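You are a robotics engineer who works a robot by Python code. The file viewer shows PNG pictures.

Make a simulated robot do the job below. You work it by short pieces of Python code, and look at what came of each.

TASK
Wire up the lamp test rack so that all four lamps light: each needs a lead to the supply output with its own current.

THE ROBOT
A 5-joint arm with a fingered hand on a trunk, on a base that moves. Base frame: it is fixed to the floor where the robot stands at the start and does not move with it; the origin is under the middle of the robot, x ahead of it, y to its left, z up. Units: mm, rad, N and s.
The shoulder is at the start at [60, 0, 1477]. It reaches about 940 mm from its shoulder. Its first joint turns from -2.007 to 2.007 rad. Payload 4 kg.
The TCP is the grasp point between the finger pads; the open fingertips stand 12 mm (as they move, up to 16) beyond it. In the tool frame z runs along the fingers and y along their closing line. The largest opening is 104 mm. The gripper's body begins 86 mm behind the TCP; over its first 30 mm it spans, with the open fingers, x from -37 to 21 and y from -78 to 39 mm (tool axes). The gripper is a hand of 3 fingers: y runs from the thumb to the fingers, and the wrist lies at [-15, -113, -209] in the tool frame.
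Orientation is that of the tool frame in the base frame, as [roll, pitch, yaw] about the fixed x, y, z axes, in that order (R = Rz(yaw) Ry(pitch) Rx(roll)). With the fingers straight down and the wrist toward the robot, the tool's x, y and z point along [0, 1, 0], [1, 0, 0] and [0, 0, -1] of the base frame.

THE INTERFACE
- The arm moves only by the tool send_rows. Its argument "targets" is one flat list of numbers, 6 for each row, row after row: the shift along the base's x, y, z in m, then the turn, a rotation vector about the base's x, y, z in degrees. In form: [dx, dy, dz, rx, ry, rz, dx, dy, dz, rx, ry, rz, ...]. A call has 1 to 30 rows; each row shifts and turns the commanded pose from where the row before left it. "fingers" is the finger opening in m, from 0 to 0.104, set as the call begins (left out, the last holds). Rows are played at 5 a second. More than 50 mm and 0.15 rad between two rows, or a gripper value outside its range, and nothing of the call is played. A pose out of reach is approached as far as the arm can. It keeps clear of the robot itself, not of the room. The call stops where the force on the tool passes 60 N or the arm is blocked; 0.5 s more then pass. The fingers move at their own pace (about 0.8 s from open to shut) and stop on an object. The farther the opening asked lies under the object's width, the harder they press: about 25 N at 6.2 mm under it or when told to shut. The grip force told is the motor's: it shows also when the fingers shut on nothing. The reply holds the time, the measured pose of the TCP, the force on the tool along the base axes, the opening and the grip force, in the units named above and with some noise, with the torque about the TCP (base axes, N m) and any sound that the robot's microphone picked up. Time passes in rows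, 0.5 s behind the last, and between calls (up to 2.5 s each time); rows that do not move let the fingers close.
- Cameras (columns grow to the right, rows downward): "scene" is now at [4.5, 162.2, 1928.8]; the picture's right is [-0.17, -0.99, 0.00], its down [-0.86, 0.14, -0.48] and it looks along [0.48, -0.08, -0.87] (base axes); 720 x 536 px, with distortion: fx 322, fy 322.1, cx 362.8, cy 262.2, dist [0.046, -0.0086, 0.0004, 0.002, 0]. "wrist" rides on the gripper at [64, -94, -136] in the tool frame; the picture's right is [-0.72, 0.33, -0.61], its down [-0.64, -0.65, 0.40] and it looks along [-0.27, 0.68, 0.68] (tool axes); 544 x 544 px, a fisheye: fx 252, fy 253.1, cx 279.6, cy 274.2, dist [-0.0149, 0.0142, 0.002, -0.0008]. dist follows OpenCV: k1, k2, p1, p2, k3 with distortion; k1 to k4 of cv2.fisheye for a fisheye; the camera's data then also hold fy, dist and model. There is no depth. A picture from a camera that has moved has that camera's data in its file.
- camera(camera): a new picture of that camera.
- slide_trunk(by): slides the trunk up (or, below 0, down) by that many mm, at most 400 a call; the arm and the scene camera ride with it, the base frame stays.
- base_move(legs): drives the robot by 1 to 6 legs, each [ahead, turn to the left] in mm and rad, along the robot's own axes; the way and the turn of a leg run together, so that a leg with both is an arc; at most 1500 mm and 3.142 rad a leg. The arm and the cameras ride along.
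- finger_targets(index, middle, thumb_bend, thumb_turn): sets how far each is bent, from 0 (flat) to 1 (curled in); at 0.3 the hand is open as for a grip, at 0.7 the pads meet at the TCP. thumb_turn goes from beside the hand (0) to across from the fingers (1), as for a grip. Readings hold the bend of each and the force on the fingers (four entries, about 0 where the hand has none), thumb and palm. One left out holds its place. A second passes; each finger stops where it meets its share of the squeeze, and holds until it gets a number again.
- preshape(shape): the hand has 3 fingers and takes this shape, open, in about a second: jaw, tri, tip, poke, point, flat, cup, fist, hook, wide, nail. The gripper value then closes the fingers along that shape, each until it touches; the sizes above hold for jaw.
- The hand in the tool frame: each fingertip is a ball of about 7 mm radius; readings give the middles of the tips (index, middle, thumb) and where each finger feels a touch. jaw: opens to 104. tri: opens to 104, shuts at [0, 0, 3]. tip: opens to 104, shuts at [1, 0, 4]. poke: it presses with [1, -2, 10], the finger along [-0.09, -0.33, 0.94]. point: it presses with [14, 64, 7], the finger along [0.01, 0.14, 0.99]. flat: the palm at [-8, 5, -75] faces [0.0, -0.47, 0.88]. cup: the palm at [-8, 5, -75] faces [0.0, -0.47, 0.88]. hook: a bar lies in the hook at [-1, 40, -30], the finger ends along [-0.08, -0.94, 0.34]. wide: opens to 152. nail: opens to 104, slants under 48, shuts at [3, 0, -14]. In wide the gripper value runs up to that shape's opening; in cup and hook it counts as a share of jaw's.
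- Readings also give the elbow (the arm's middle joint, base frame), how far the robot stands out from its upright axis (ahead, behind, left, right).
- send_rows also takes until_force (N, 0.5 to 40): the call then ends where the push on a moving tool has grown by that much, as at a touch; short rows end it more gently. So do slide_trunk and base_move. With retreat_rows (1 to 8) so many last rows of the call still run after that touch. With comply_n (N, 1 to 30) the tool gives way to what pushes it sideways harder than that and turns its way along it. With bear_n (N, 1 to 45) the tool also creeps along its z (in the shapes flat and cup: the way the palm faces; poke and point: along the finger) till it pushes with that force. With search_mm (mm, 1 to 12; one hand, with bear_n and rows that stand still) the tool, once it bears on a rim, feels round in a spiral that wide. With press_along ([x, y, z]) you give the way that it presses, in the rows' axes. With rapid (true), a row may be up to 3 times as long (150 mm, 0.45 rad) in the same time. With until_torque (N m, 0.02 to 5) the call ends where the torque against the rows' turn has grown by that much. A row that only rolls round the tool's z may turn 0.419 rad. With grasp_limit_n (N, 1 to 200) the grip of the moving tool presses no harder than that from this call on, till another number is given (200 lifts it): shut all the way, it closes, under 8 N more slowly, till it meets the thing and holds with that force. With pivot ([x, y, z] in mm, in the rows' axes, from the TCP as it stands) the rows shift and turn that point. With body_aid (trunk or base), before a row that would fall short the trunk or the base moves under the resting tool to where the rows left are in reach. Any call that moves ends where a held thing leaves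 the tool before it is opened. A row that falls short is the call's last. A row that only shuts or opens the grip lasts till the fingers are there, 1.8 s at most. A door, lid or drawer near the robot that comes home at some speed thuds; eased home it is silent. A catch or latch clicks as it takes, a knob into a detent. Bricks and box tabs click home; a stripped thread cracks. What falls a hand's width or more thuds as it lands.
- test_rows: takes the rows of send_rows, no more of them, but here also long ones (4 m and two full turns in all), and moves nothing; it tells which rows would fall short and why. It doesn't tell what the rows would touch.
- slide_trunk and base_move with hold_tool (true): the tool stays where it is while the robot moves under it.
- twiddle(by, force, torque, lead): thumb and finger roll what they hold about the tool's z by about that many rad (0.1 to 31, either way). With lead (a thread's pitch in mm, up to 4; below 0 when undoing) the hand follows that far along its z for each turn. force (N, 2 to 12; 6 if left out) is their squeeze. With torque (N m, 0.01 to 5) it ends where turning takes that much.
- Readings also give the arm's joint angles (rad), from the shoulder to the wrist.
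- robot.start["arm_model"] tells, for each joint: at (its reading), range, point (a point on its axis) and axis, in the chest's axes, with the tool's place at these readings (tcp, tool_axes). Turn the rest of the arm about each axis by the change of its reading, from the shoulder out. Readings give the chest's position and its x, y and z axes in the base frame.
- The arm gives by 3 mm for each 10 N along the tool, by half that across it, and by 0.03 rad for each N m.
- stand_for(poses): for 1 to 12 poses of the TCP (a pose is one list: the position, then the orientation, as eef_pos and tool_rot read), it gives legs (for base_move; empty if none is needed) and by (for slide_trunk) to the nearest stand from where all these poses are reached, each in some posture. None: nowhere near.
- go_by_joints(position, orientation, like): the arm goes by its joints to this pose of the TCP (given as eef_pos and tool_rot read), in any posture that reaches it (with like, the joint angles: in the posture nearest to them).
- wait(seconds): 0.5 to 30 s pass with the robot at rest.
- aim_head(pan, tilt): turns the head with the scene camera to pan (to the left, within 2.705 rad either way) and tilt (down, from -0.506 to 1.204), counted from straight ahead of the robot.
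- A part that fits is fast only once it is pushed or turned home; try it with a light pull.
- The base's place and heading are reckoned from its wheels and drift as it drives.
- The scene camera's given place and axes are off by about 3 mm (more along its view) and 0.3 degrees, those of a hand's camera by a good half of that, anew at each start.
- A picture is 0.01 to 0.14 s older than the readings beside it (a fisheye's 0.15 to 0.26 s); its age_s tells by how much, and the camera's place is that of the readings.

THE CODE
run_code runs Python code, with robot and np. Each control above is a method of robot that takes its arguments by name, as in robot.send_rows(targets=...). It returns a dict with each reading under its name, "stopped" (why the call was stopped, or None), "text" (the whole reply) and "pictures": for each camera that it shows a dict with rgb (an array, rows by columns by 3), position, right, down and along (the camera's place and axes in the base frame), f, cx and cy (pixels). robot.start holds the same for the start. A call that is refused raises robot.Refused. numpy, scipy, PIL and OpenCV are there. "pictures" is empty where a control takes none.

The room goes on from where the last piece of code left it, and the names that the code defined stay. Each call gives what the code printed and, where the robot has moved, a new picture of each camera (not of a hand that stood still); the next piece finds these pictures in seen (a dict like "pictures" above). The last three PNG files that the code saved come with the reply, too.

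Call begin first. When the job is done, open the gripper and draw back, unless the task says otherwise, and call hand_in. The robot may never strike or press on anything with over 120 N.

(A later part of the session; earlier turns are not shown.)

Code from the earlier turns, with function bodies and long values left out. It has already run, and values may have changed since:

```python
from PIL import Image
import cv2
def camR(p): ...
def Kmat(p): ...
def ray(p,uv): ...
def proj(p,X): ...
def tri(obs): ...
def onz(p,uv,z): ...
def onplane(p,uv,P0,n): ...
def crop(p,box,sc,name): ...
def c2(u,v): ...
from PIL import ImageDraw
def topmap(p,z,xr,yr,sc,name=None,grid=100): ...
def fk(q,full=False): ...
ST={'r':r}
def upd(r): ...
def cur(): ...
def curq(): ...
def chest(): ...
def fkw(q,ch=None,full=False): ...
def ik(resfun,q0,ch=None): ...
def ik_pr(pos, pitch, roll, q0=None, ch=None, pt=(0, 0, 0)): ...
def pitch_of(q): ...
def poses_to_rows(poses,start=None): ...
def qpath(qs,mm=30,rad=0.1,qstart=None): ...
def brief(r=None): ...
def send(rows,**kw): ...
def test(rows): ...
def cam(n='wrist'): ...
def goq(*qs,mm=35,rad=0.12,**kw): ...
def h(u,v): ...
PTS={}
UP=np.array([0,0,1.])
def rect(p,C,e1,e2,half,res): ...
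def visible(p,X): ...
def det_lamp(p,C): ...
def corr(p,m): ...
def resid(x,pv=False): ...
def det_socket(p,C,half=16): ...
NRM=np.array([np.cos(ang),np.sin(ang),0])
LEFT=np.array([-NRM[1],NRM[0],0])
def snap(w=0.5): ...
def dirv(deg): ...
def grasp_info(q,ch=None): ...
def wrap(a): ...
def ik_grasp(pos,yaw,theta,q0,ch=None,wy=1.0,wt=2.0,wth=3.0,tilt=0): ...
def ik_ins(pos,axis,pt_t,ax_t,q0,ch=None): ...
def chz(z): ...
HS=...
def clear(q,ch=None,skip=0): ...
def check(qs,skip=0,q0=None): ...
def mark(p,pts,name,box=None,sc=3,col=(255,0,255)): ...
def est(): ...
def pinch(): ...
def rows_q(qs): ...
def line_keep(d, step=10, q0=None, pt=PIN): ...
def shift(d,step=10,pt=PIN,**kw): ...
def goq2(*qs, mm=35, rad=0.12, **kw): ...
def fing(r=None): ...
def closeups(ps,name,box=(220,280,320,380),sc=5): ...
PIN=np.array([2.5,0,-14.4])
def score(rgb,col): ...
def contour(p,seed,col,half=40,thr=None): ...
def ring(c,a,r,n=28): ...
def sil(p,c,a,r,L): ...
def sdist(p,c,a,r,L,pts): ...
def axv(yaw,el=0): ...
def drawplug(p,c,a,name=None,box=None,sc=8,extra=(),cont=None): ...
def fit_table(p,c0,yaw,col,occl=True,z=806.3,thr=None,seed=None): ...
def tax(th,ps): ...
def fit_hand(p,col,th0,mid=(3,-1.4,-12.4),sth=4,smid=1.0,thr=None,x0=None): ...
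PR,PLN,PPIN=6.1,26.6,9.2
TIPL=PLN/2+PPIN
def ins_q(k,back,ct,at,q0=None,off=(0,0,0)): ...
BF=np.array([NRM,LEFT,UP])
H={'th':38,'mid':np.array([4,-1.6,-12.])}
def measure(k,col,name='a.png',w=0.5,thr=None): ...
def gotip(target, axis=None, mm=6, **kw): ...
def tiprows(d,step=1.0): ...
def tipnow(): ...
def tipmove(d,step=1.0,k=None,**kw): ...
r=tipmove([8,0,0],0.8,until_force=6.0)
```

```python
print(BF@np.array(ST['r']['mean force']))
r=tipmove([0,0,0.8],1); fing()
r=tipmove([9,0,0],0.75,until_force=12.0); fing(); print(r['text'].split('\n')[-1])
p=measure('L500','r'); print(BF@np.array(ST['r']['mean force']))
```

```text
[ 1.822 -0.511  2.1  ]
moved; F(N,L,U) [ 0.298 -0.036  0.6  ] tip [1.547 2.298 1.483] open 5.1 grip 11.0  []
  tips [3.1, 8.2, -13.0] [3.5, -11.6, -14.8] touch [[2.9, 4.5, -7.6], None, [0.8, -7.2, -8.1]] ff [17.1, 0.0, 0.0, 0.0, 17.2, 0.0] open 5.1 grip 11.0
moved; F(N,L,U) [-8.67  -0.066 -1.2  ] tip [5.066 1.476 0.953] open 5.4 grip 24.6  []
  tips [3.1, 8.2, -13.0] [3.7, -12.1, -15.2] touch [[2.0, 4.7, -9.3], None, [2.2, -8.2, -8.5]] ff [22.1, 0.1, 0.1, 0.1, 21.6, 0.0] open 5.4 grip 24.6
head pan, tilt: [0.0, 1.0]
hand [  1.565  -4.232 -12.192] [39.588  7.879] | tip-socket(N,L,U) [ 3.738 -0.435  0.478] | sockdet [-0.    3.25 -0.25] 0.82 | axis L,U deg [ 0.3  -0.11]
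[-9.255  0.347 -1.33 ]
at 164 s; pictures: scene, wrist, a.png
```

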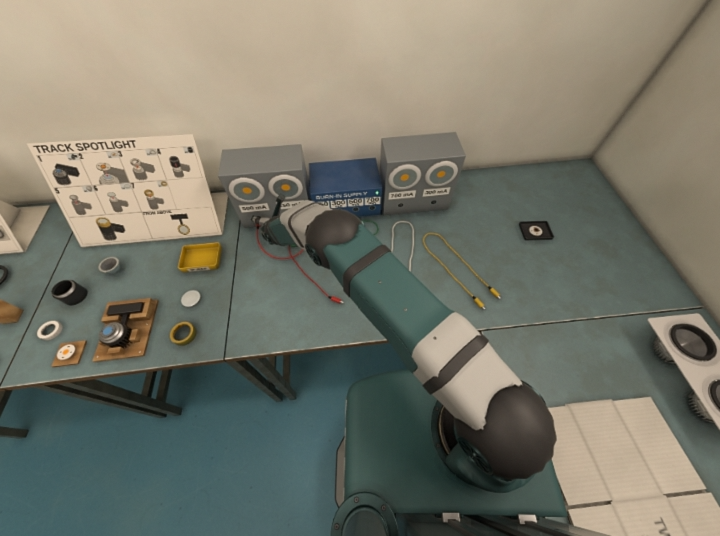

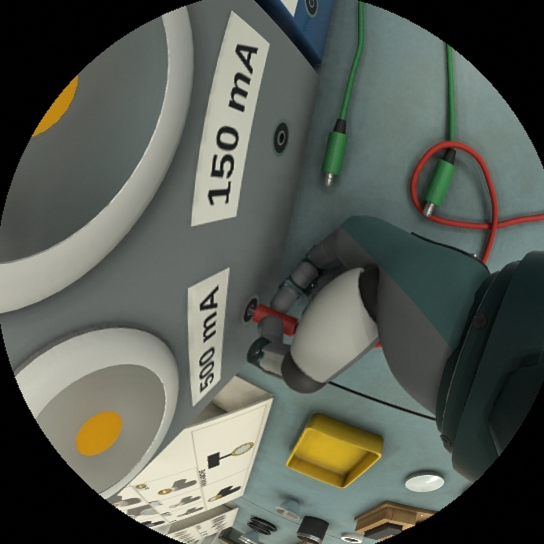

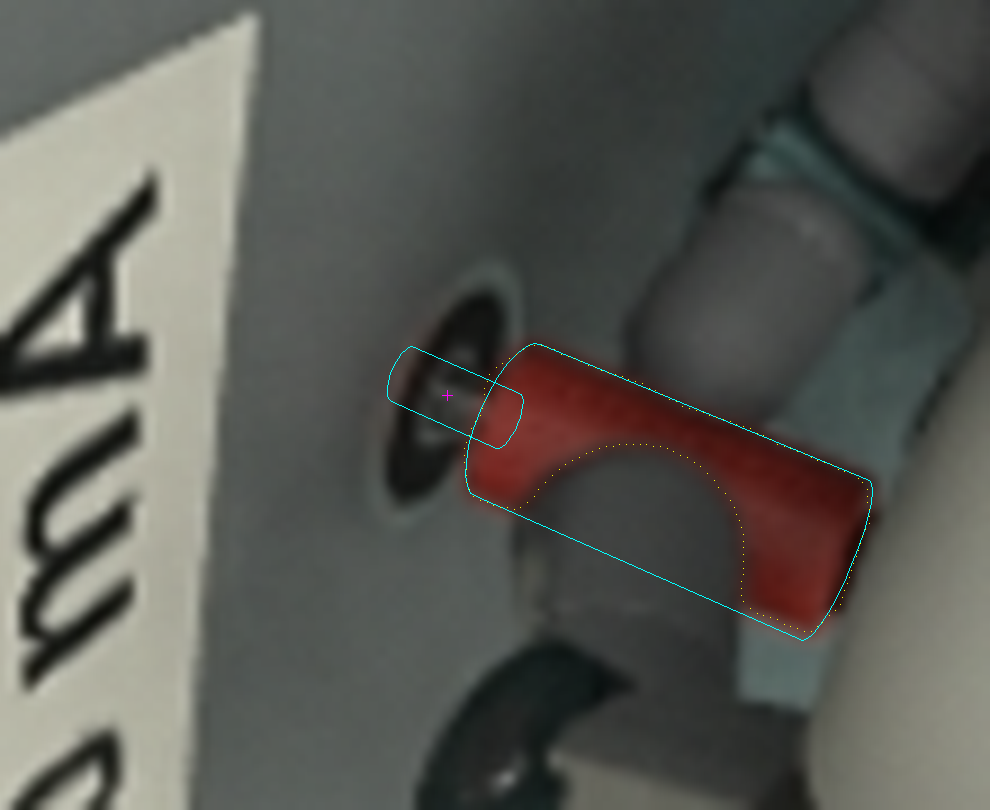

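```python
ps=[p]
for i in range(2):
    r=tipmove([3,0,0],0.75,until_force=8.0); fing()
    ps.append(measure('L500','r'))
    if r['stopped']: break
closeups(ps,'b.png',box=(230,280,310,360),sc=6)
```

```text
moved; F(N,L,U) [-9.377 -0.082 -1.3  ] tip [6.204 0.512 0.472] open 5.3 grip 24.7  []
  tips [3.8, 9.6, -14.3] [3.7, -12.1, -15.2] touch [[3.6, 4.7, -9.4], None, [2.3, -8.1, -11.4]] ff [21.9, 0.0, 0.1, 0.0, 20.5, 0.1] open 5.3 grip 24.7
hand [  0.886  -3.979 -12.326] [37.149  5.595] | tip-socket(N,L,U) [ 5.282 -2.233  2.881] | sockdet [-0.    3.75 -1.75] 0.79 | axis L,U deg [-1.227  2.59 ]
moved; F(N,L,U) [-11.371  -0.749  -3.   ] tip [8.729 0.483 1.586] open 5.2 grip 24.4  ['heard: snap']
  tips [3.8, 9.6, -14.3] [4.6, -12.4, -15.8] touch [[2.8, 3.5, -8.9], None, [1.7, -7.8, -11.0]] ff [23.3, 0.0, 0.0, 0.0, 21.6, 0.0] open 5.2 grip 24.4
hand [  1.519  -4.342 -12.52 ] [39.668  7.27 ] | tip-socket(N,L,U) [ 9.712  0.415 -0.444] | sockdet [-0.    2.5   1.25] 0.68 | axis L,U deg [0.46  0.331]
at 167 s; pictures: scene, wrist, a.png, b.png
```

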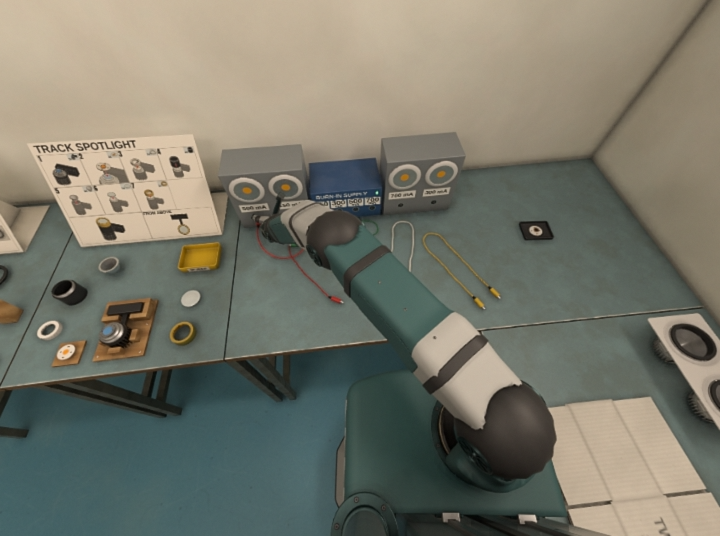

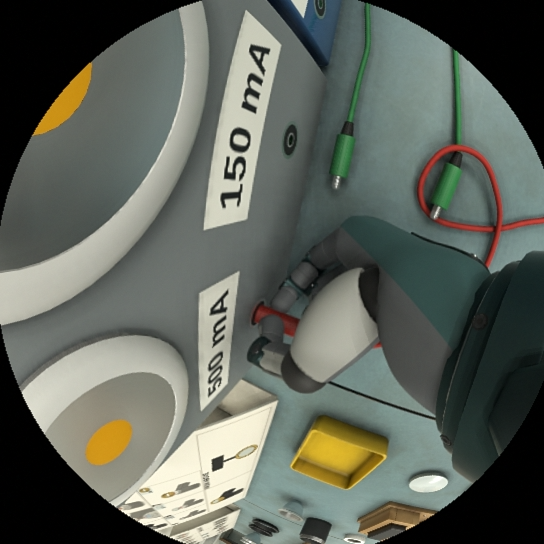

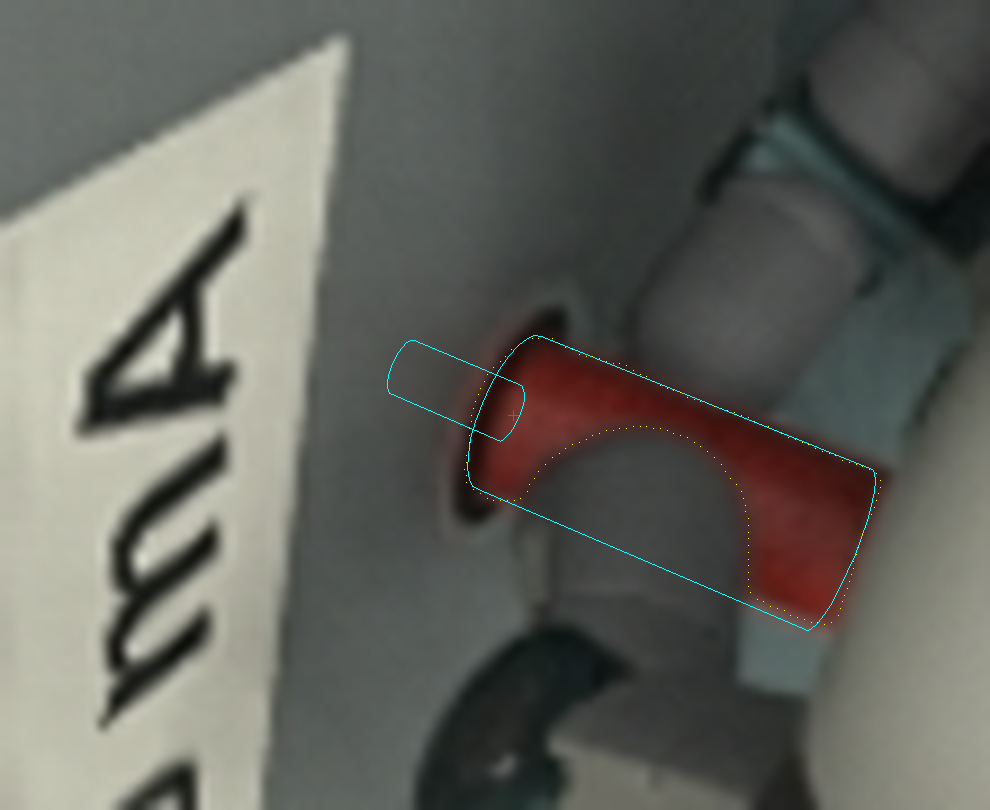

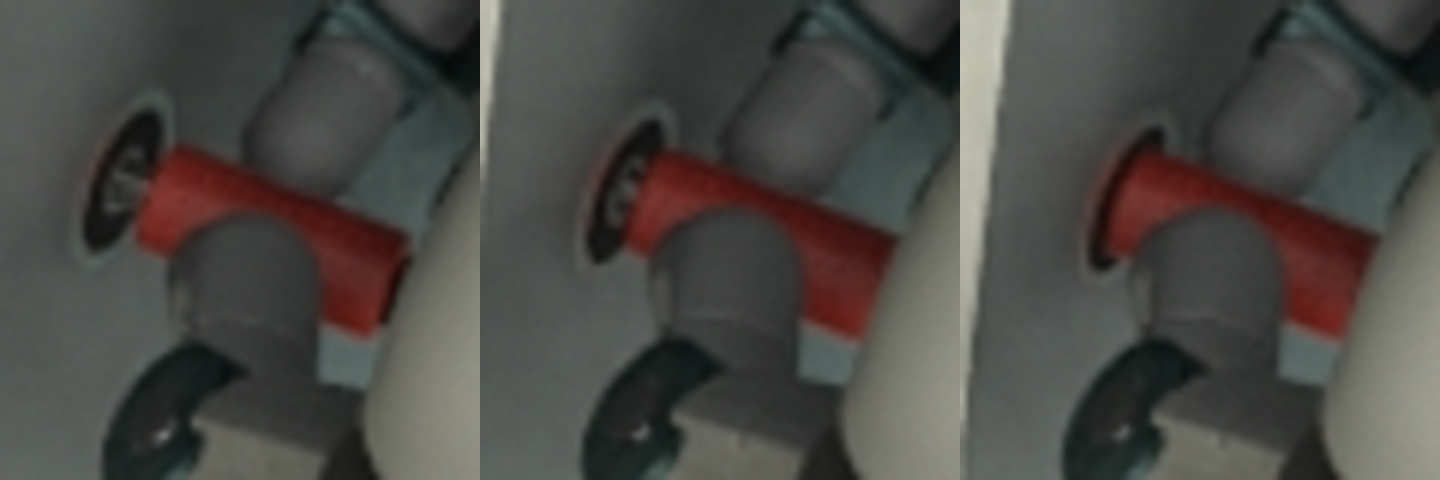

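```python
def Fb(r=None):
    r=r or ST['r']; return BF@np.array(r.get('mean force',r['contact_force']))
for i in range(8):
    r=tipmove([-1.5,0,0.3 if Fb()[2]>1 else (-0.3 if Fb()[2]<-1 else 0)],0.75); upd(robot.wait(seconds=0.5)); print('   mean',Fb())
    if Fb()[0]>2.0: break
p=measure('L500','r')
```

```text
moved; F(N,L,U) [-7.371  0.684 -3.   ] tip [9.494 0.632 0.835] open 5.5 grip 25.1  []
   mean [-7.398  0.124 -2.71 ]
moved; F(N,L,U) [-2.732  0.731 -1.1  ] tip [9.542 0.608 1.172] open 5.4 grip 24.5  []
   mean [-3.427  0.482 -1.67 ]
moved; F(N,L,U) [ 0.544 -2.18  -1.7  ] tip [9.297 0.882 1.162] open 5.4 grip 25.3  []
   mean [-0.732 -2.148 -2.3  ]
moved; F(N,L,U) [ 5.171 -2.233 -1.4  ] tip [9.392 1.154 1.385] open 5.0 grip 24.7  []
   mean [ 5.842 -1.84  -1.41 ]
hand [  1.685  -4.499 -12.37 ] [39.312  8.799] | tip-socket(N,L,U) [ 8.991 -0.261  0.246] | sockdet [0.   2.75 1.25] 0.7 | axis L,U deg [-0.348 -0.922]
at 173 s; pictures: scene, wrist, a.png
```

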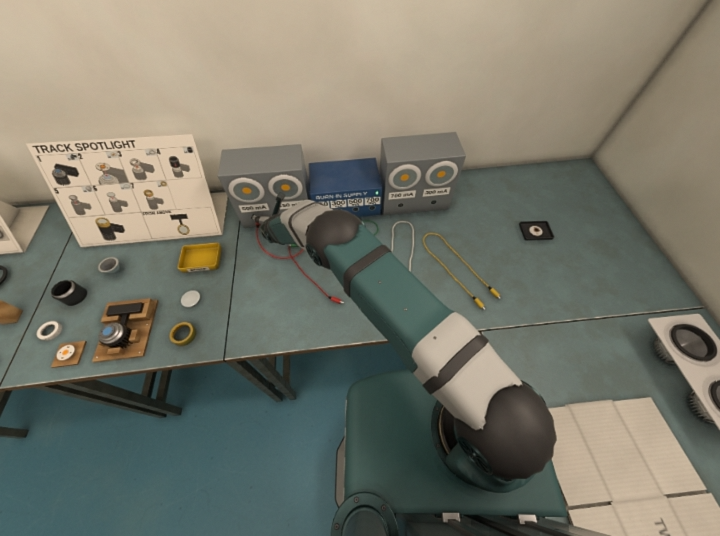

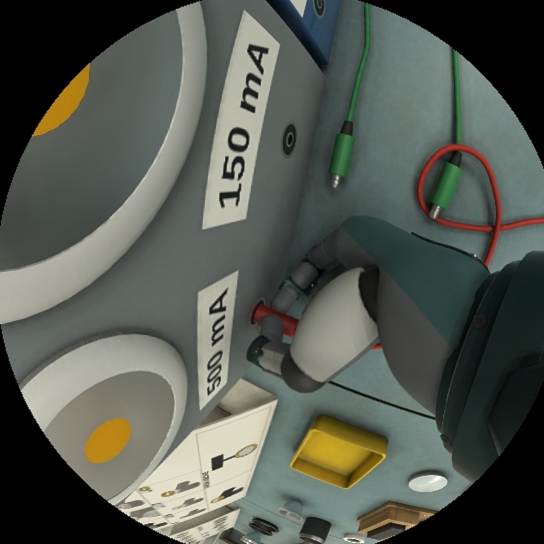

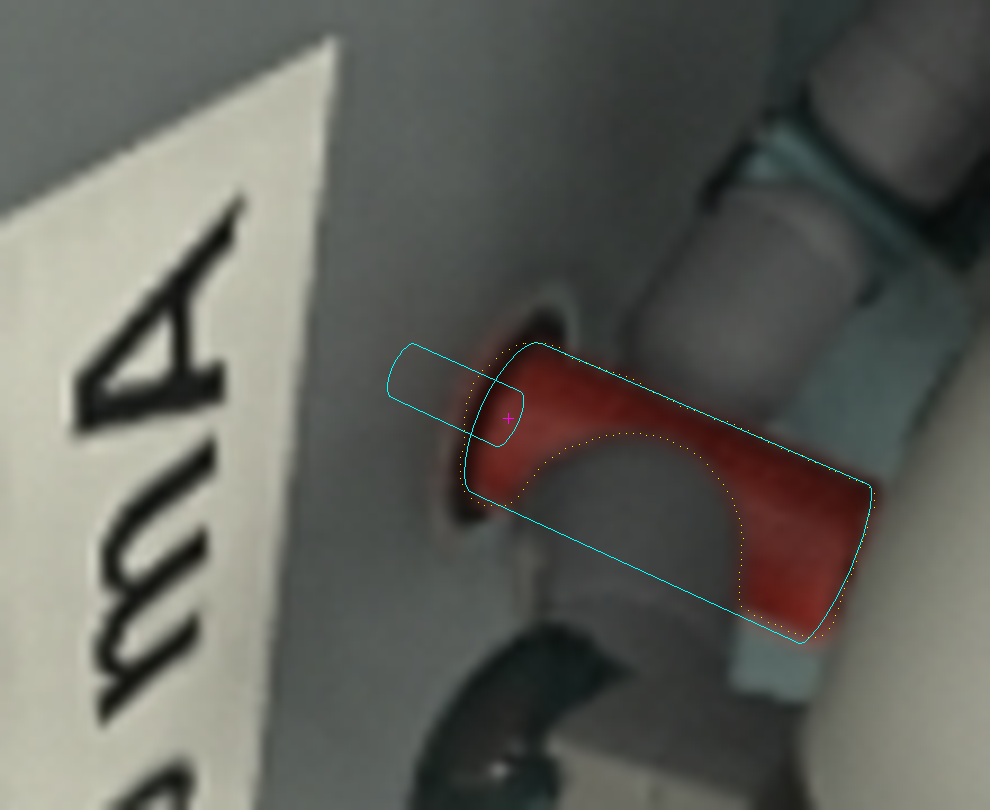

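```python
r=tipmove([2.6,0,0],0.9); 
r=upd(robot.send_rows(targets=[0]*6*3,fingers=0.022)); brief(); fing()
P_,R_=est(); d=-R_[:,2]*45; print(BF@d)
qs=line_keep(d,5); check(qs,skip=0)
r=send(rows_q(qs),until_force=4); brief(); fing()
if not r['stopped']:
    r=shift(BF.T@np.array([-30,-10,70.]),12,until_force=5); brief()
p=snap(); c=PTS['L500']-NRM*PLN/2; drawplug(p,c,NRM,'a.png')
```

```text
moved; F(N,L,U) [-0.449 -2.061 -2.5  ] tip [8.47  0.906 0.702] open 5.1 grip 24.7  []
t 175.8 pos [674.0, 516.9, 843.8] q [-0.693  1.354  1.021 -0.005  2.637] F [-0.63, 0.22, 3.29] open 23.3 grip 0.1  
  tips [1.7, 18.9, -14.2] [3.0, -18.8, -15.0] touch [[-0.8, 56.0, -38.6], None, None] ff [7.5, 0.3, 0.0, 0.0, 0.0, 0.0] open 23.3 grip 0.1
[-28.26  -33.786   9.212]
clear bench 12 (2) rack -5 (0)
t 178.1 pos [649.3, 480.5, 848.4] q [-0.677  1.229  1.292 -0.15   2.625] F [-0.6, 0.2, 0.3] open 23.3 grip 0.2  
  tips [1.7, 18.9, -14.2] [3.0, -18.8, -15.0] touch None ff [0.0, 0.1, 0.1, 0.1, 0.0, 0.1] open 23.3 grip 0.2
t 181.8 pos [621.5, 467.6, 918.0] q [-0.689  1.     1.536 -0.164  2.634] F [0.3, -0.1, 0.5] open 23.3 grip 0.1
at 182 s; pictures: scene, wrist, a.png
```

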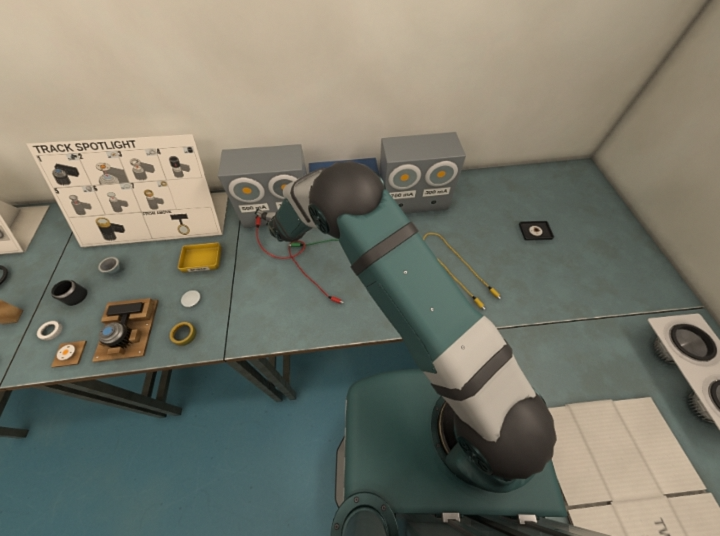

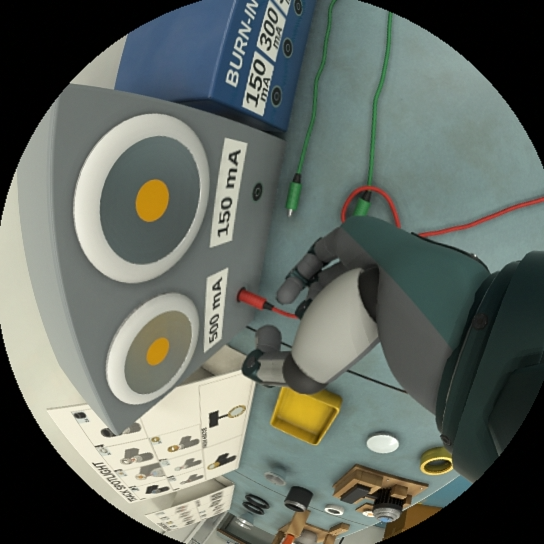

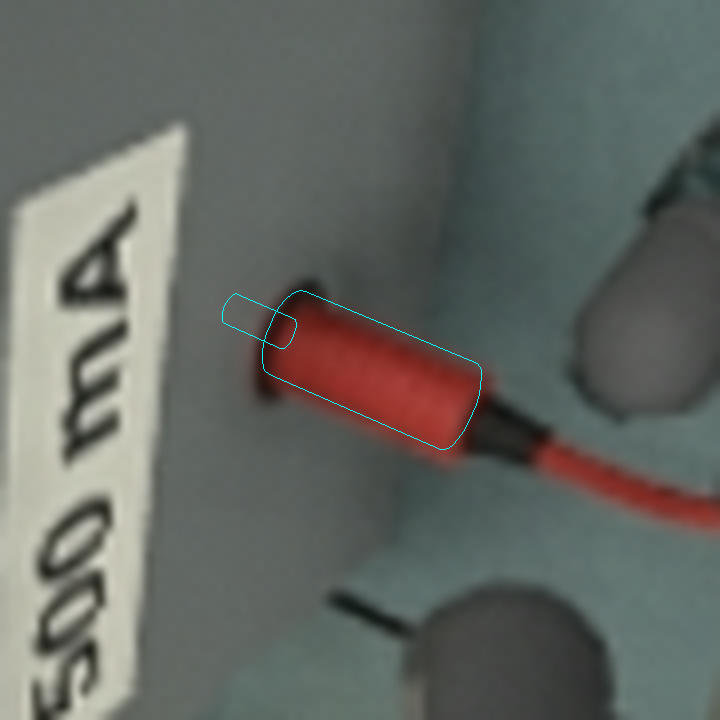

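```python
HS[2]=(0,46,-40,9); HS[3]=(2,33,-24,8)
def bmap(p,z,ur,vr,sc,name=None,grid=50):
    us=np.arange(ur[1],ur[0],-1/sc); vs=np.arange(vr[1],vr[0],-1/sc); Vv,U=np.meshgrid(vs,us)
    X=np.outer(U.ravel(),NRM)+np.outer(Vv.ravel(),LEFT)+z*UP
    uv=proj(p,X).astype(np.float32)
    im=Image.fromarray(cv2.remap(p['rgb'],uv[:,0].reshape(U.shape),uv[:,1].reshape(U.shape),cv2.INTER_CUBIC)); d=ImageDraw.Draw(im)
    for x in np.arange(np.ceil(ur[0]/grid)*grid,ur[1],grid):
        for y in np.arange(np.ceil(vr[0]/grid)*grid,vr[1],grid):
            u=(vr[1]-y)*sc; v=(ur[1]-x)*sc; d.line([u-3,v,u+3,v],fill=(255,0,255)); d.line([u,v-3,u,v+3],fill=(255,0,255))
        d.text((2,(ur[1]-x)*sc),str(int(x)),fill=(255,255,0))
    for y in np.arange(np.ceil(vr[0]/grid)*grid,vr[1],grid): d.text(((vr[1]-y)*sc,2),str(int(y)),fill=(255,255,0))
    if name: im.save(name)
    return im
def W(u,v,z): return u*NRM+v*LEFT+z*UP
q,e=ik_pr(W(590,200,930),0.15,0.3,curq(),pt=PIN); print(q); check([q]); r=goq2(q); brief()
p=snap(); bmap(p,805,(280,760),(0,560),2.2,'a.png')
```

```text
[-0.447  0.841  1.512  0.639  0.3  ]
clear bench 76 (2) rack 50 (2)
t 186.6 pos [555.4, 264.7, 916.5] q [-0.449  0.84   1.517  0.635  0.304] F [-0.6, 0.0, -0.8] open 23.3 grip 0.1
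at 187 s; pictures: scene, wrist, a.png
```

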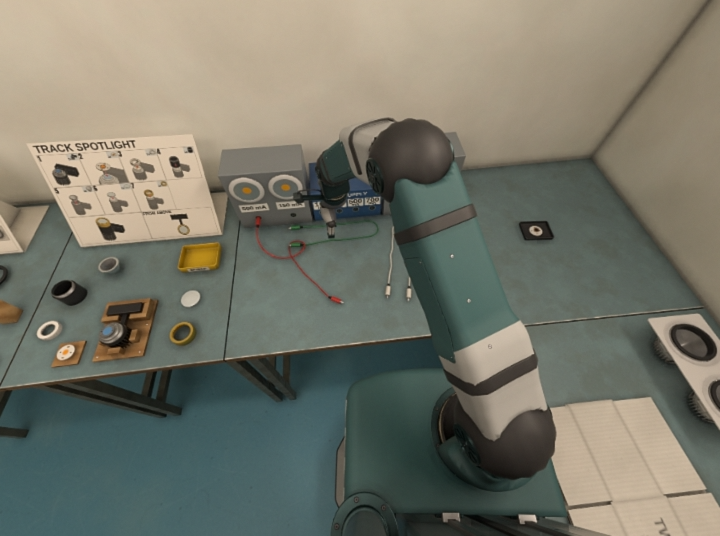

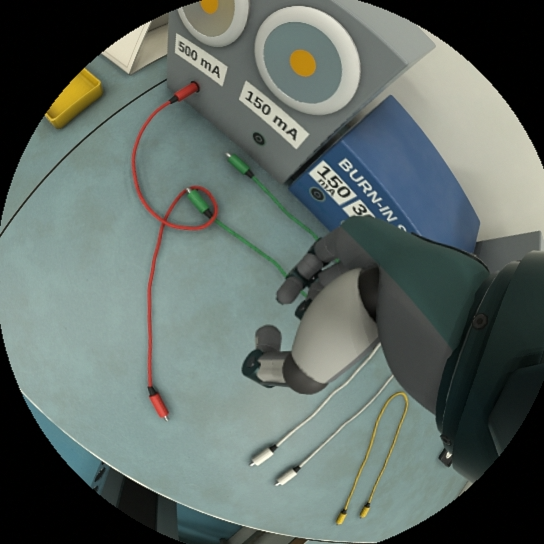

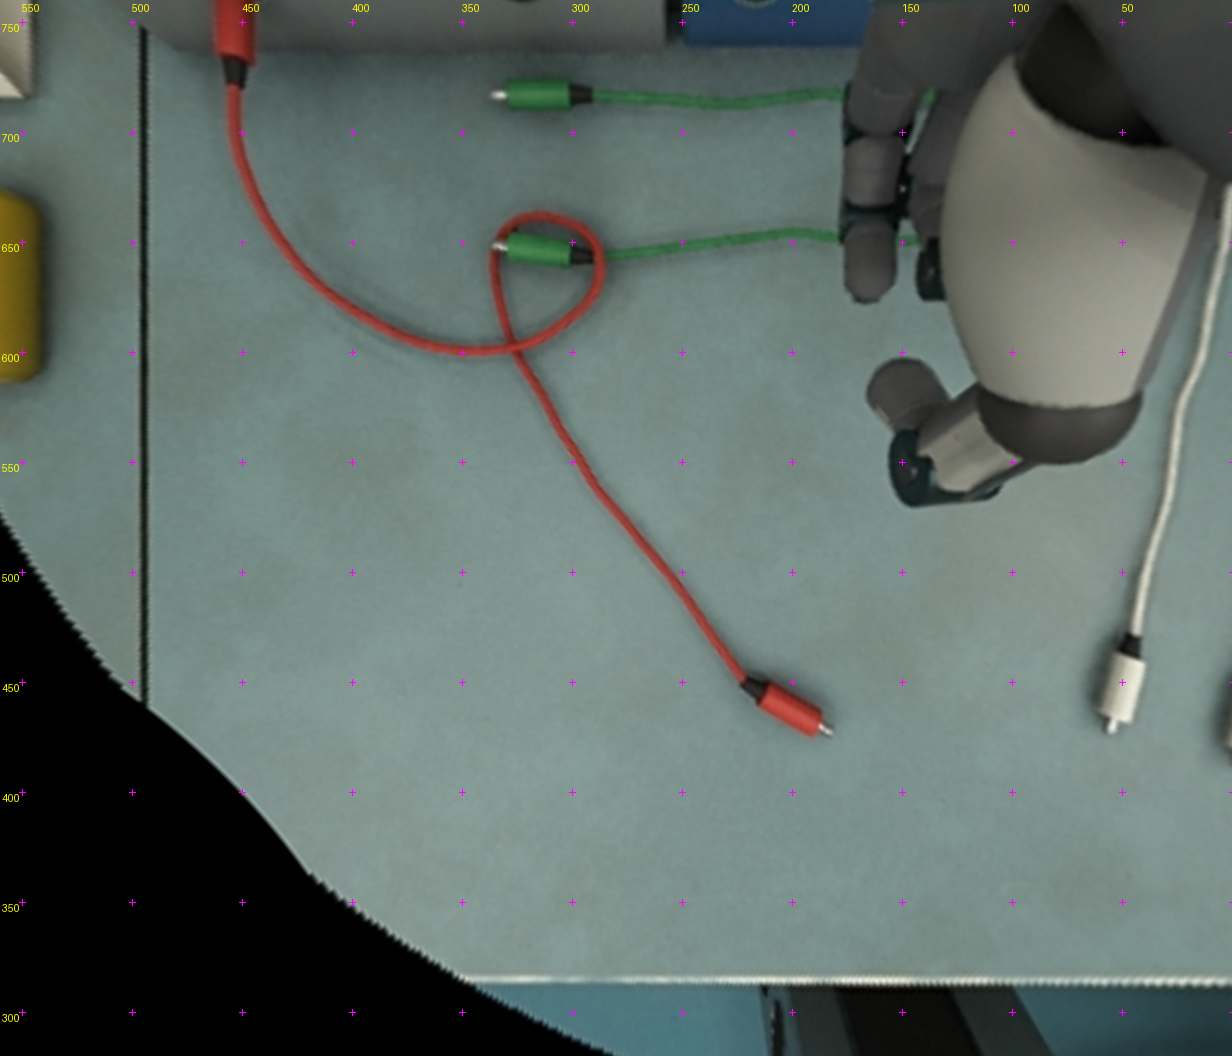

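```python
def locate(c0,yaw,col,p=None,name='a.png',thr=None):
    p=p or snap(); c,yw,cont=fit_table(p,np.array(c0)[:2],yaw,col,thr=thr)
    print('plug',c,'bench',BF@c,'yaw',round(yw,1)); 
    if name: drawplug(p,c,axv(np.radians(yw)),name,cont=cont)
    return c,yw
def seed_q(c,cfg):
    psi=np.arctan2(c[1],c[0]-60)
    return np.array([-psi,1.3,1.0,1.7,-2.1]) if cfg<0 else np.array([-psi,1.1,1.5,-0.3,0.9])
def hover_q(c,yw,cfg,th=40,dz=45,back=25,**kw):
    q,e=ik_grasp(c-axv(np.radians(yw))*back+UP*dz,yw,th,seed_q(c,cfg),wt=kw.get('wt',6),wth=kw.get('wth',3)); print('grasp q',q,{a:round(float(b),1) for a,b in grasp_info(q).items()}); return q
c,yw=locate(W(438,201,806),-114,'r',p)
qh=hover_q(c,yw,-1,th=41,wth=6)
qm,e=ik_pr(np.array([440,240,930.]),-0.1,-1.0,curq(),pt=PIN)
check([qm,qh]); r=goq2(qm,qh,fingers=0.026); brief()
c,yw=locate(c,yw,'r')
```

```text
plug [411.497 252.459 806.3  ] bench [438.68  201.558 806.3  ] yaw -113.5
grasp q [-0.72   1.421  0.872  1.772 -2.166] {'yaw': -90.2, 'theta': 41.4, 'ytilt': -0.3}
clear bench 40 (5) rack 84 (11)
t 192.6 pos [421.7, 268.1, 839.1] q [-0.721  1.426  0.864  1.778 -2.169] F [0.2, 0.1, 0.2] open 25.6 grip 0.1  
plug [411.984 254.57  806.3  ] bench [439.415 203.596 806.3  ] yaw -114.2
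at 193 s; pictures: scene, wrist, a.png
```

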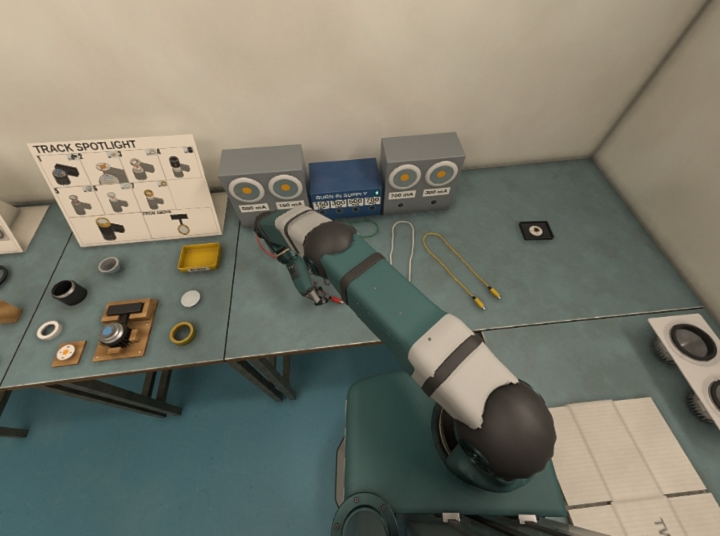

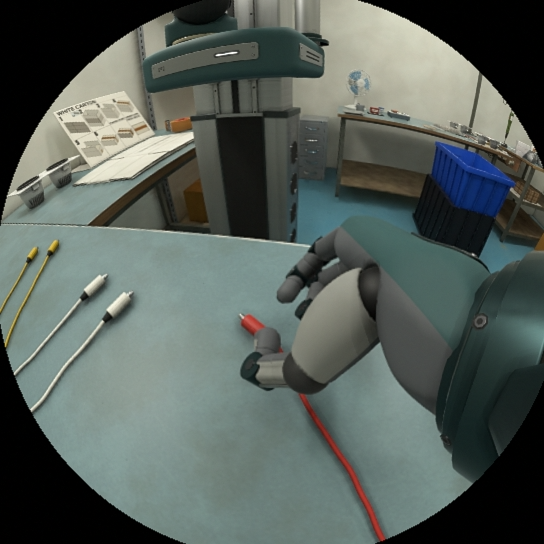

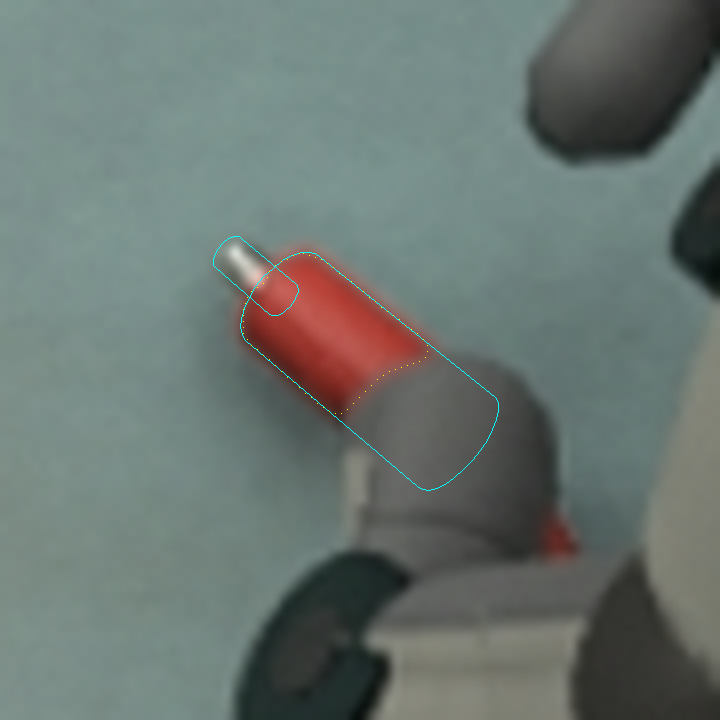

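```python
def descend(c,yw,col,back=2.5,thr=None):
    r=shift(c-axv(np.radians(yw))*back+UP*17-pinch(),10); 
    p=snap(); c,yw=locate(c,yw,col,p,None,thr=thr)
    d=c-axv(np.radians(yw))*back-(p['tcp']+p['R']@PIN); d[2]=0; print('corr',d,grasp_info(curq()))
    if np.linalg.norm(d)>0.8: shift(d,5)
    r=shift([0,0,-20],2,until_force=2.5); brief(); fing(); print('pinch',pinch())
    return c,yw
def close_lift(col,lift=14,name='a.png',thr=None):
    r=upd(robot.send_rows(targets=[0]*6*3,bear_n=3,press_along=[0,0,-1])); pa=snap(0)
    r=upd(robot.send_rows(targets=[0]*6*5,fingers=0,grasp_limit_n=5,bear_n=3,press_along=[0,0,-1])); brief(); fing(); pb=snap(0)
    H['th']=grasp_info(curq())['theta']-1.5
    r=shift([0,0,lift],4); brief(); fing()
    if not r['stopped']:
        for g in (12,25):
            r=upd(robot.send_rows(targets=[0]*6*4,fingers=0,grasp_limit_n=g))
        brief(); fing()
    pc=snap(); closeups([pa,pb,pc],name,box=(230,270,330,370),sc=5)
    ct,at,an,cont=fit_hand(pc,col,H['th'],mid=H['mid'],thr=thr); H.update(ct=ct,at=at); print('hand',ct,an)
    drawplug(pc,pc['tcp']+pc['R']@ct,pc['R']@at,'b.png',cont=cont)
c,yw=descend(c,yw,'r',back=2); close_lift('r')
```

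```text
plug [414.475 255.19  806.3  ] bench [441.963 203.914 806.3  ] yaw -113.2
corr [-0.715 -0.588  0.   ] {'yaw': np.float64(-90.91885196839328), 'theta': np.float64(40.821268455409985), 'ytilt': np.float64(0.05269458515519651)}
t 198.0 pos [414.7, 246.6, 795.7] q [-0.698  1.473  0.909  1.684 -2.182] F [1.1, -0.1, 1.6] open 27.1 grip 0.1 STOP: stopped in row 10: the force on the tool changed by as much as was asked; the commanded pose now lies on the row's line, as far along as the tool got
  tips [1.9, 20.1, -14.1] [2.4, -20.9, -15.4] touch [[-3.2, 23.1, -7.9], None, [-2.1, -22.3, -8.3]] ff [0.8, 0.1, 0.0, 0.0, 0.6, 0.0] open 27.1 grip 0.1
pinch [413.797 254.58  808.311]
t 200.5 pos [413.6, 246.9, 794.3] q [-0.698  1.475  0.906  1.684 -2.18 ] F [-0.08, -0.04, 2.23] open 11.6 grip 4.1  
  tips [4.7, 6.5, -13.5] [3.2, -19.2, -16.1] touch [[5.3, 1.8, -12.3], None, [-0.6, -16.0, -12.3]] ff [1.3, 0.1, 0.1, 0.0, 2.4, 0.0] open 11.6 grip 4.1
t 202.0 pos [412.0, 247.7, 808.5] q [-0.7    1.433  0.951  1.681 -2.18 ] F [-0.5, 0.1, -0.6] open 10.4 grip 3.0  
  tips [4.0, 7.7, -14.5] [2.5, -17.1, -15.9] touch [[3.0, 2.3, -12.1], None, [1.0, -11.1, -15.0]] ff [2.6, 0.1, 0.1, 0.1, 2.8, 0.0] open 10.4 grip 3.0
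t 203.8 pos [411.9, 247.6, 808.3] q [-0.7    1.433  0.949  1.682 -2.18 ] F [0.17, 0.31, -0.33] open 4.4 grip 11.0  
  tips [3.0, 8.6, -13.4] [2.6, -14.3, -14.8] touch [[3.4, 4.4, -10.4], None, [2.0, -8.4, -11.7]] ff [12.0, 0.0, 0.0, 0.1, 12.2, 0.1] open 4.4 grip 11.0
hand [  4.351  -3.001 -10.179] [40.707  0.128]
at 204 s; pictures: scene, wrist, a.png, b.png
```

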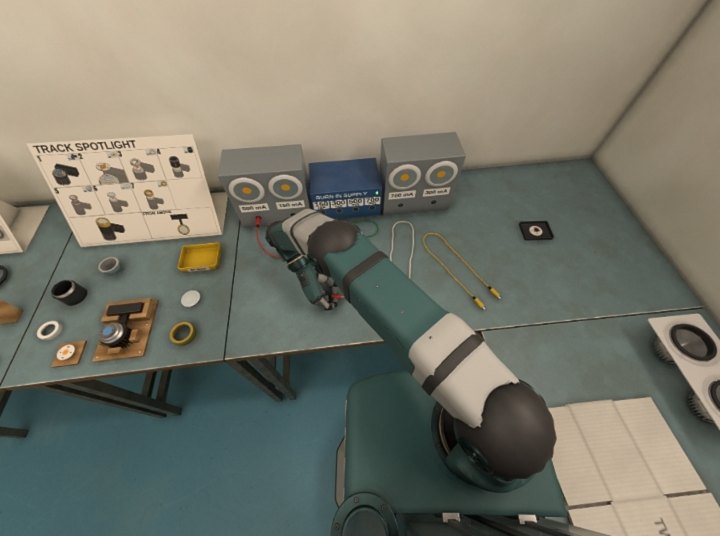

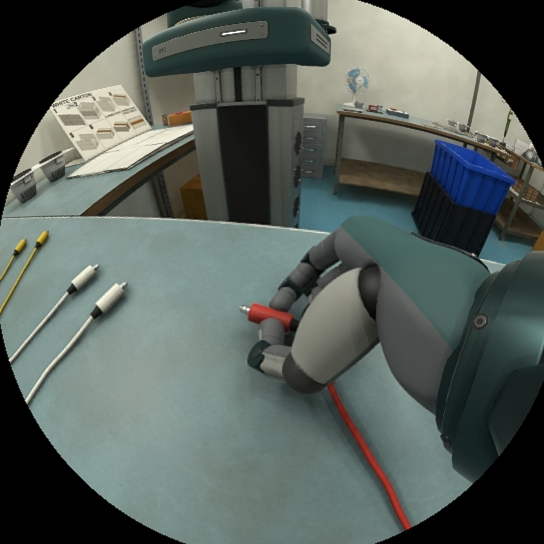

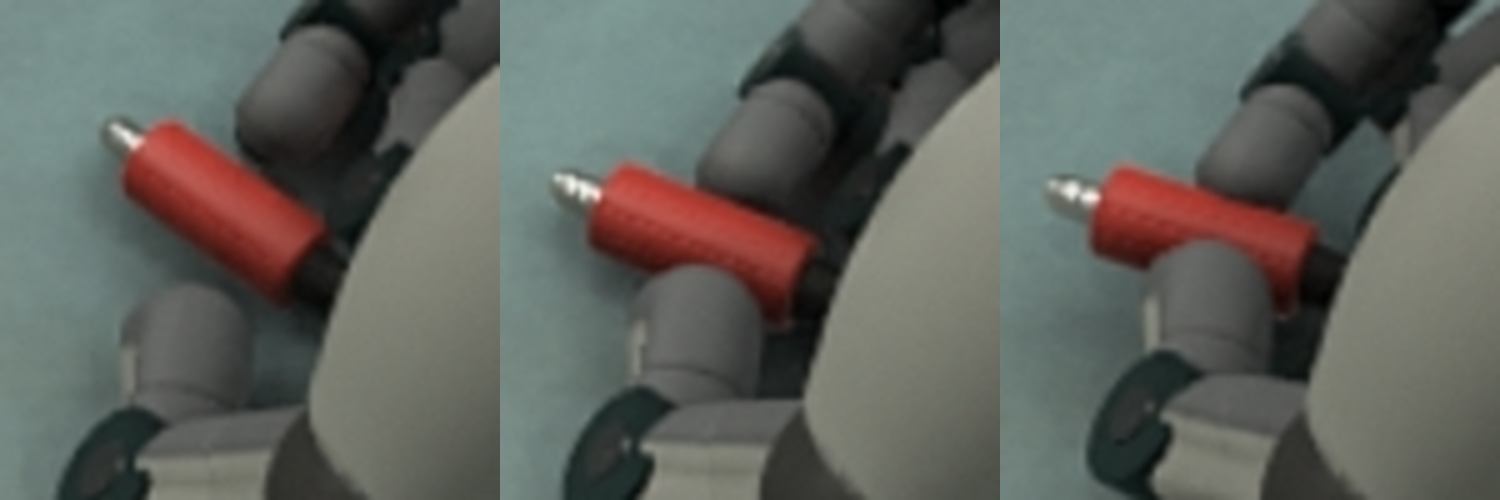

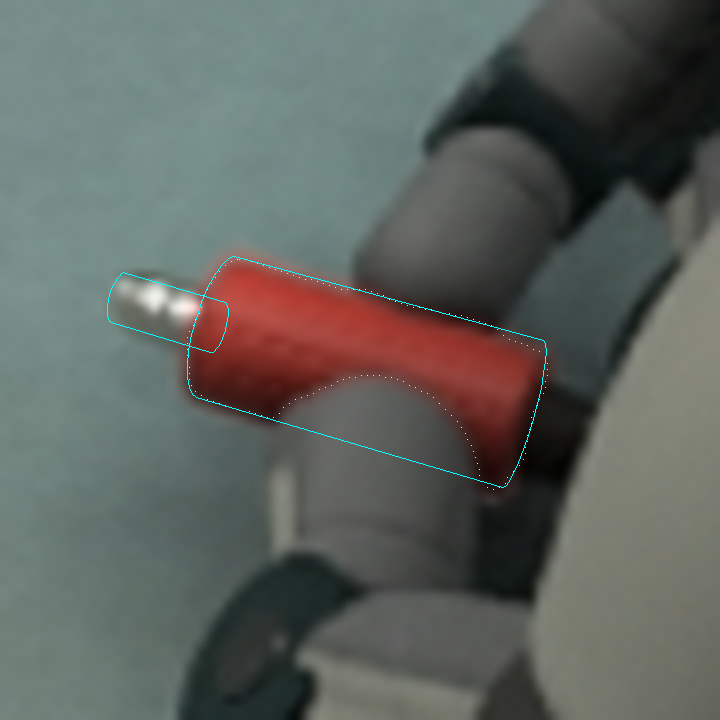

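```python
def overview(name='a.png',box=(200,140,520,340),sc=4):
    s_=cam('scene'); crop(s_,box,sc,name); return s_
q1=line_keep([0,0,90],100)[-1]
q2,e=ik_pr(W(440,200,940),-0.2,-1.2,q1,pt=PIN)
q3,e=ik_pr(W(440,190,950),0.3,0.9,q2,pt=PIN)
check([q1,q2,q3]); r=goq2(q1,q2,q3,mm=20,rad=0.1,grasp_limit_n=17); brief(); fing()
p=snap(); bmap(p,805,(280,760),(0,560),2.0,'b.png'); overview()
```

```text
clear bench 10 (5) rack 102 (15)
t 213.4 pos [409.2, 242.7, 936.3] q [-0.52   0.443  2.264  0.129  0.901] F [-0.2, -1.0, -0.8] open 2.8 grip 7.4  
  tips [4.3, 7.5, -11.0] [2.8, -14.8, -13.5] touch [[2.7, 3.3, -11.2], None, [3.2, -10.3, -9.5]] ff [10.3, 0.1, 0.1, 0.1, 10.4, 0.0] open 2.8 grip 7.4
at 214 s; pictures: scene, wrist, b.png, a.png
```

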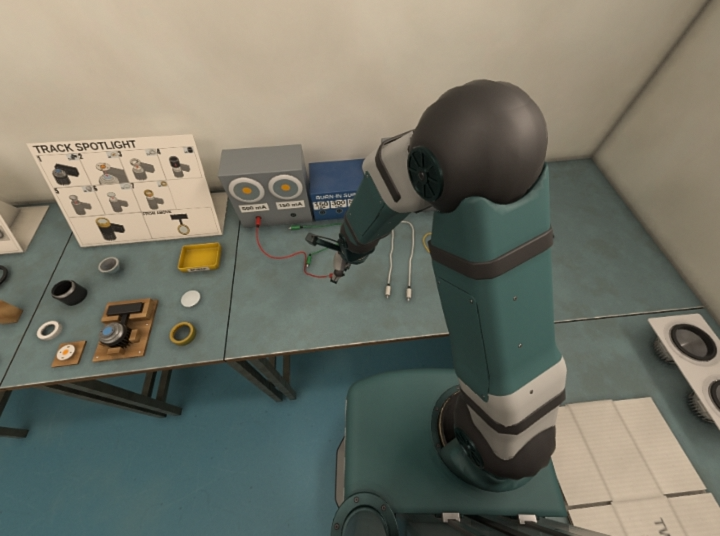

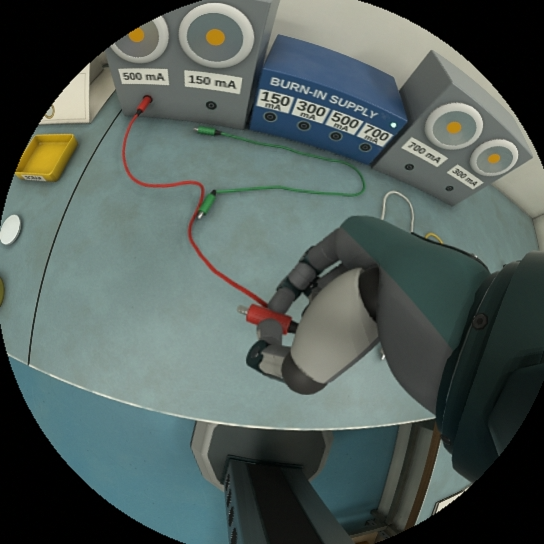

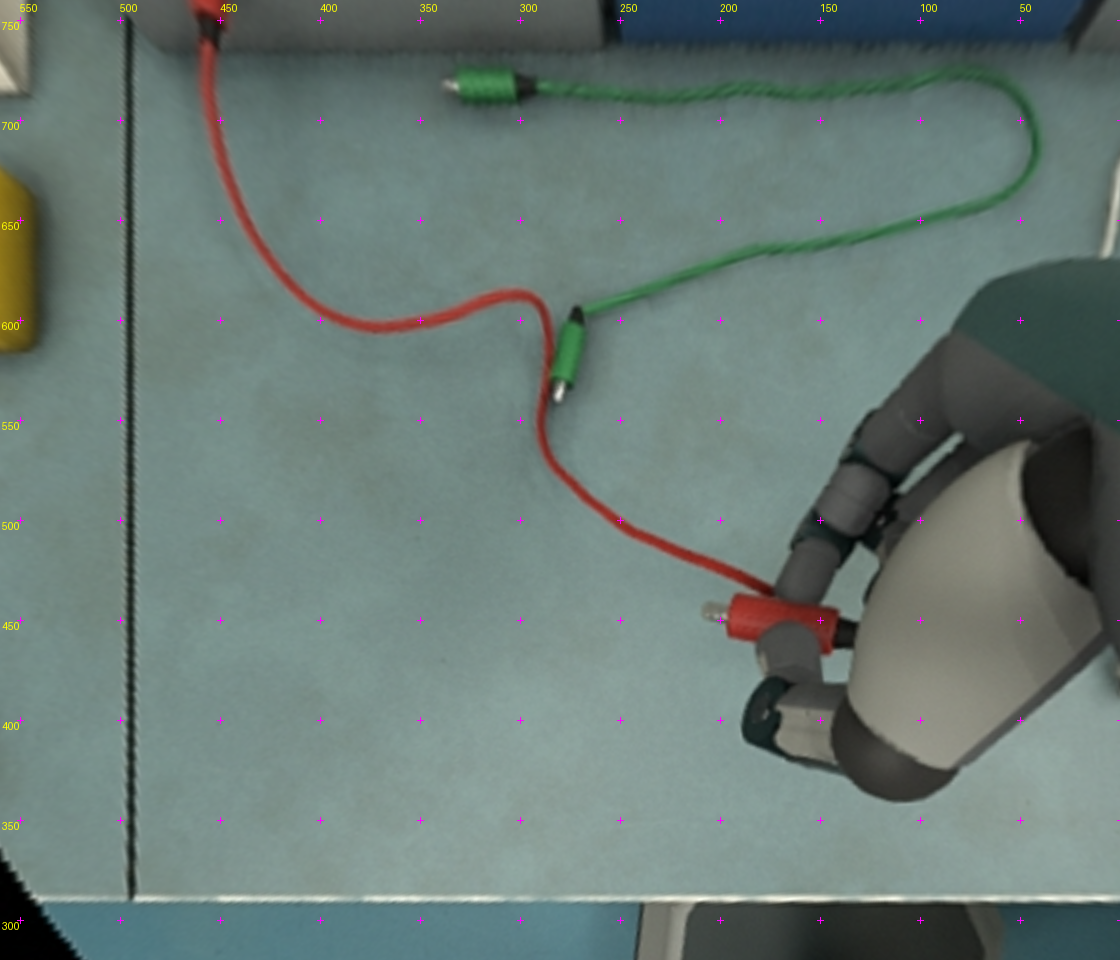

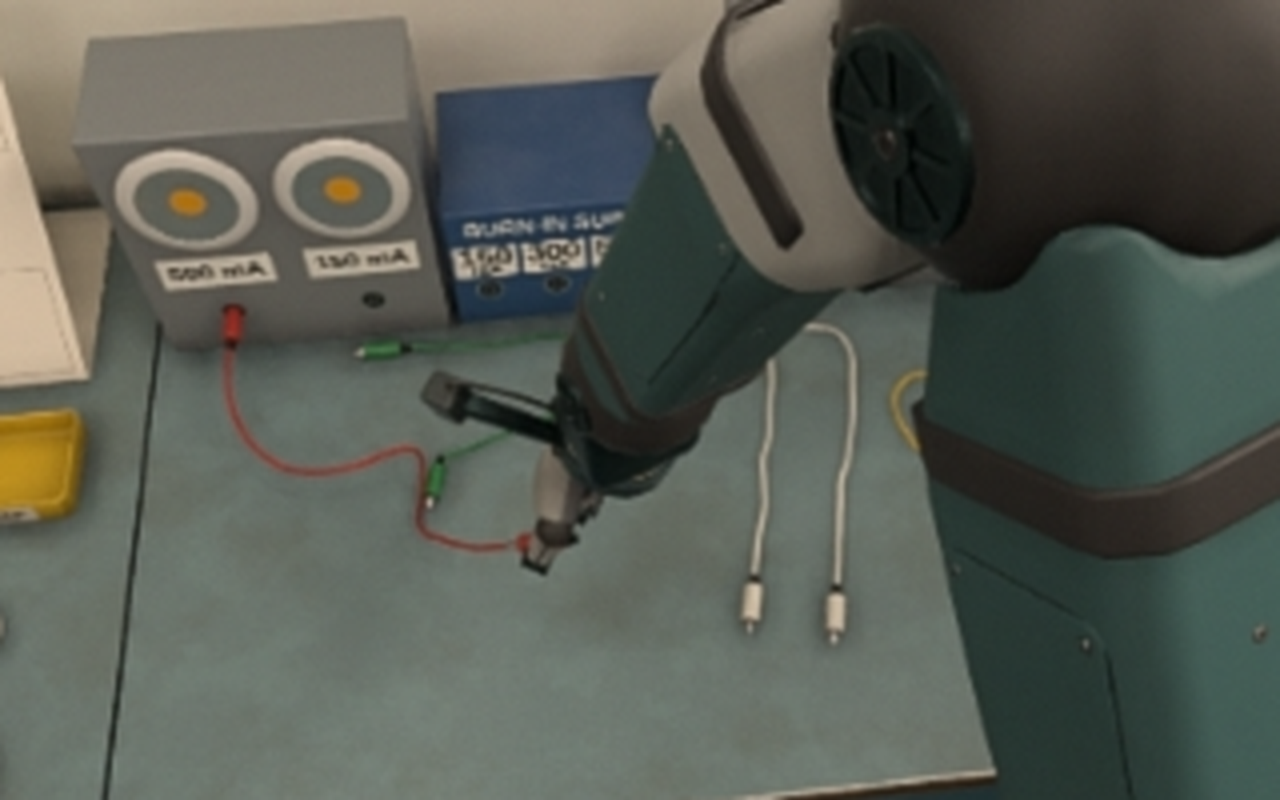

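```python
ct,at,an,cont=fit_hand(p,'r',H['th'],mid=H['mid']); print(ct,an); drawplug(p,p['tcp']+p['R']@ct,p['R']@at,'a.png',cont=cont)
r=upd(robot.send_rows(targets=[0]*6*3,fingers=0,grasp_limit_n=11)); fing()
p=snap(1); fing(); ct,at,an,cont=fit_hand(p,'r',H['th'],mid=H['mid']); print(ct,an); drawplug(p,p['tcp']+p['R']@ct,p['R']@at,'b.png',cont=cont)
```

```text
[ 4.51  -4.563 -9.191] [40.606  4.481]
  tips [2.9, 7.0, -12.0] [2.8, -14.8, -13.5] touch [[2.7, 4.2, -11.0], None, [3.1, -9.3, -10.4]] ff [9.5, 0.0, 0.0, 0.0, 9.7, 0.0] open 2.0 grip 4.5
  tips [2.9, 7.0, -12.0] [2.8, -14.8, -13.5] touch [[2.7, 2.5, -11.6], None, [3.5, -9.0, -11.2]] ff [9.5, 0.1, 0.0, 0.1, 9.6, 0.0] open 2.0 grip 5.1
[ 4.404 -4.694 -9.078] [40.437  5.283]
at 216 s; pictures: scene, wrist, a.png, b.png
```

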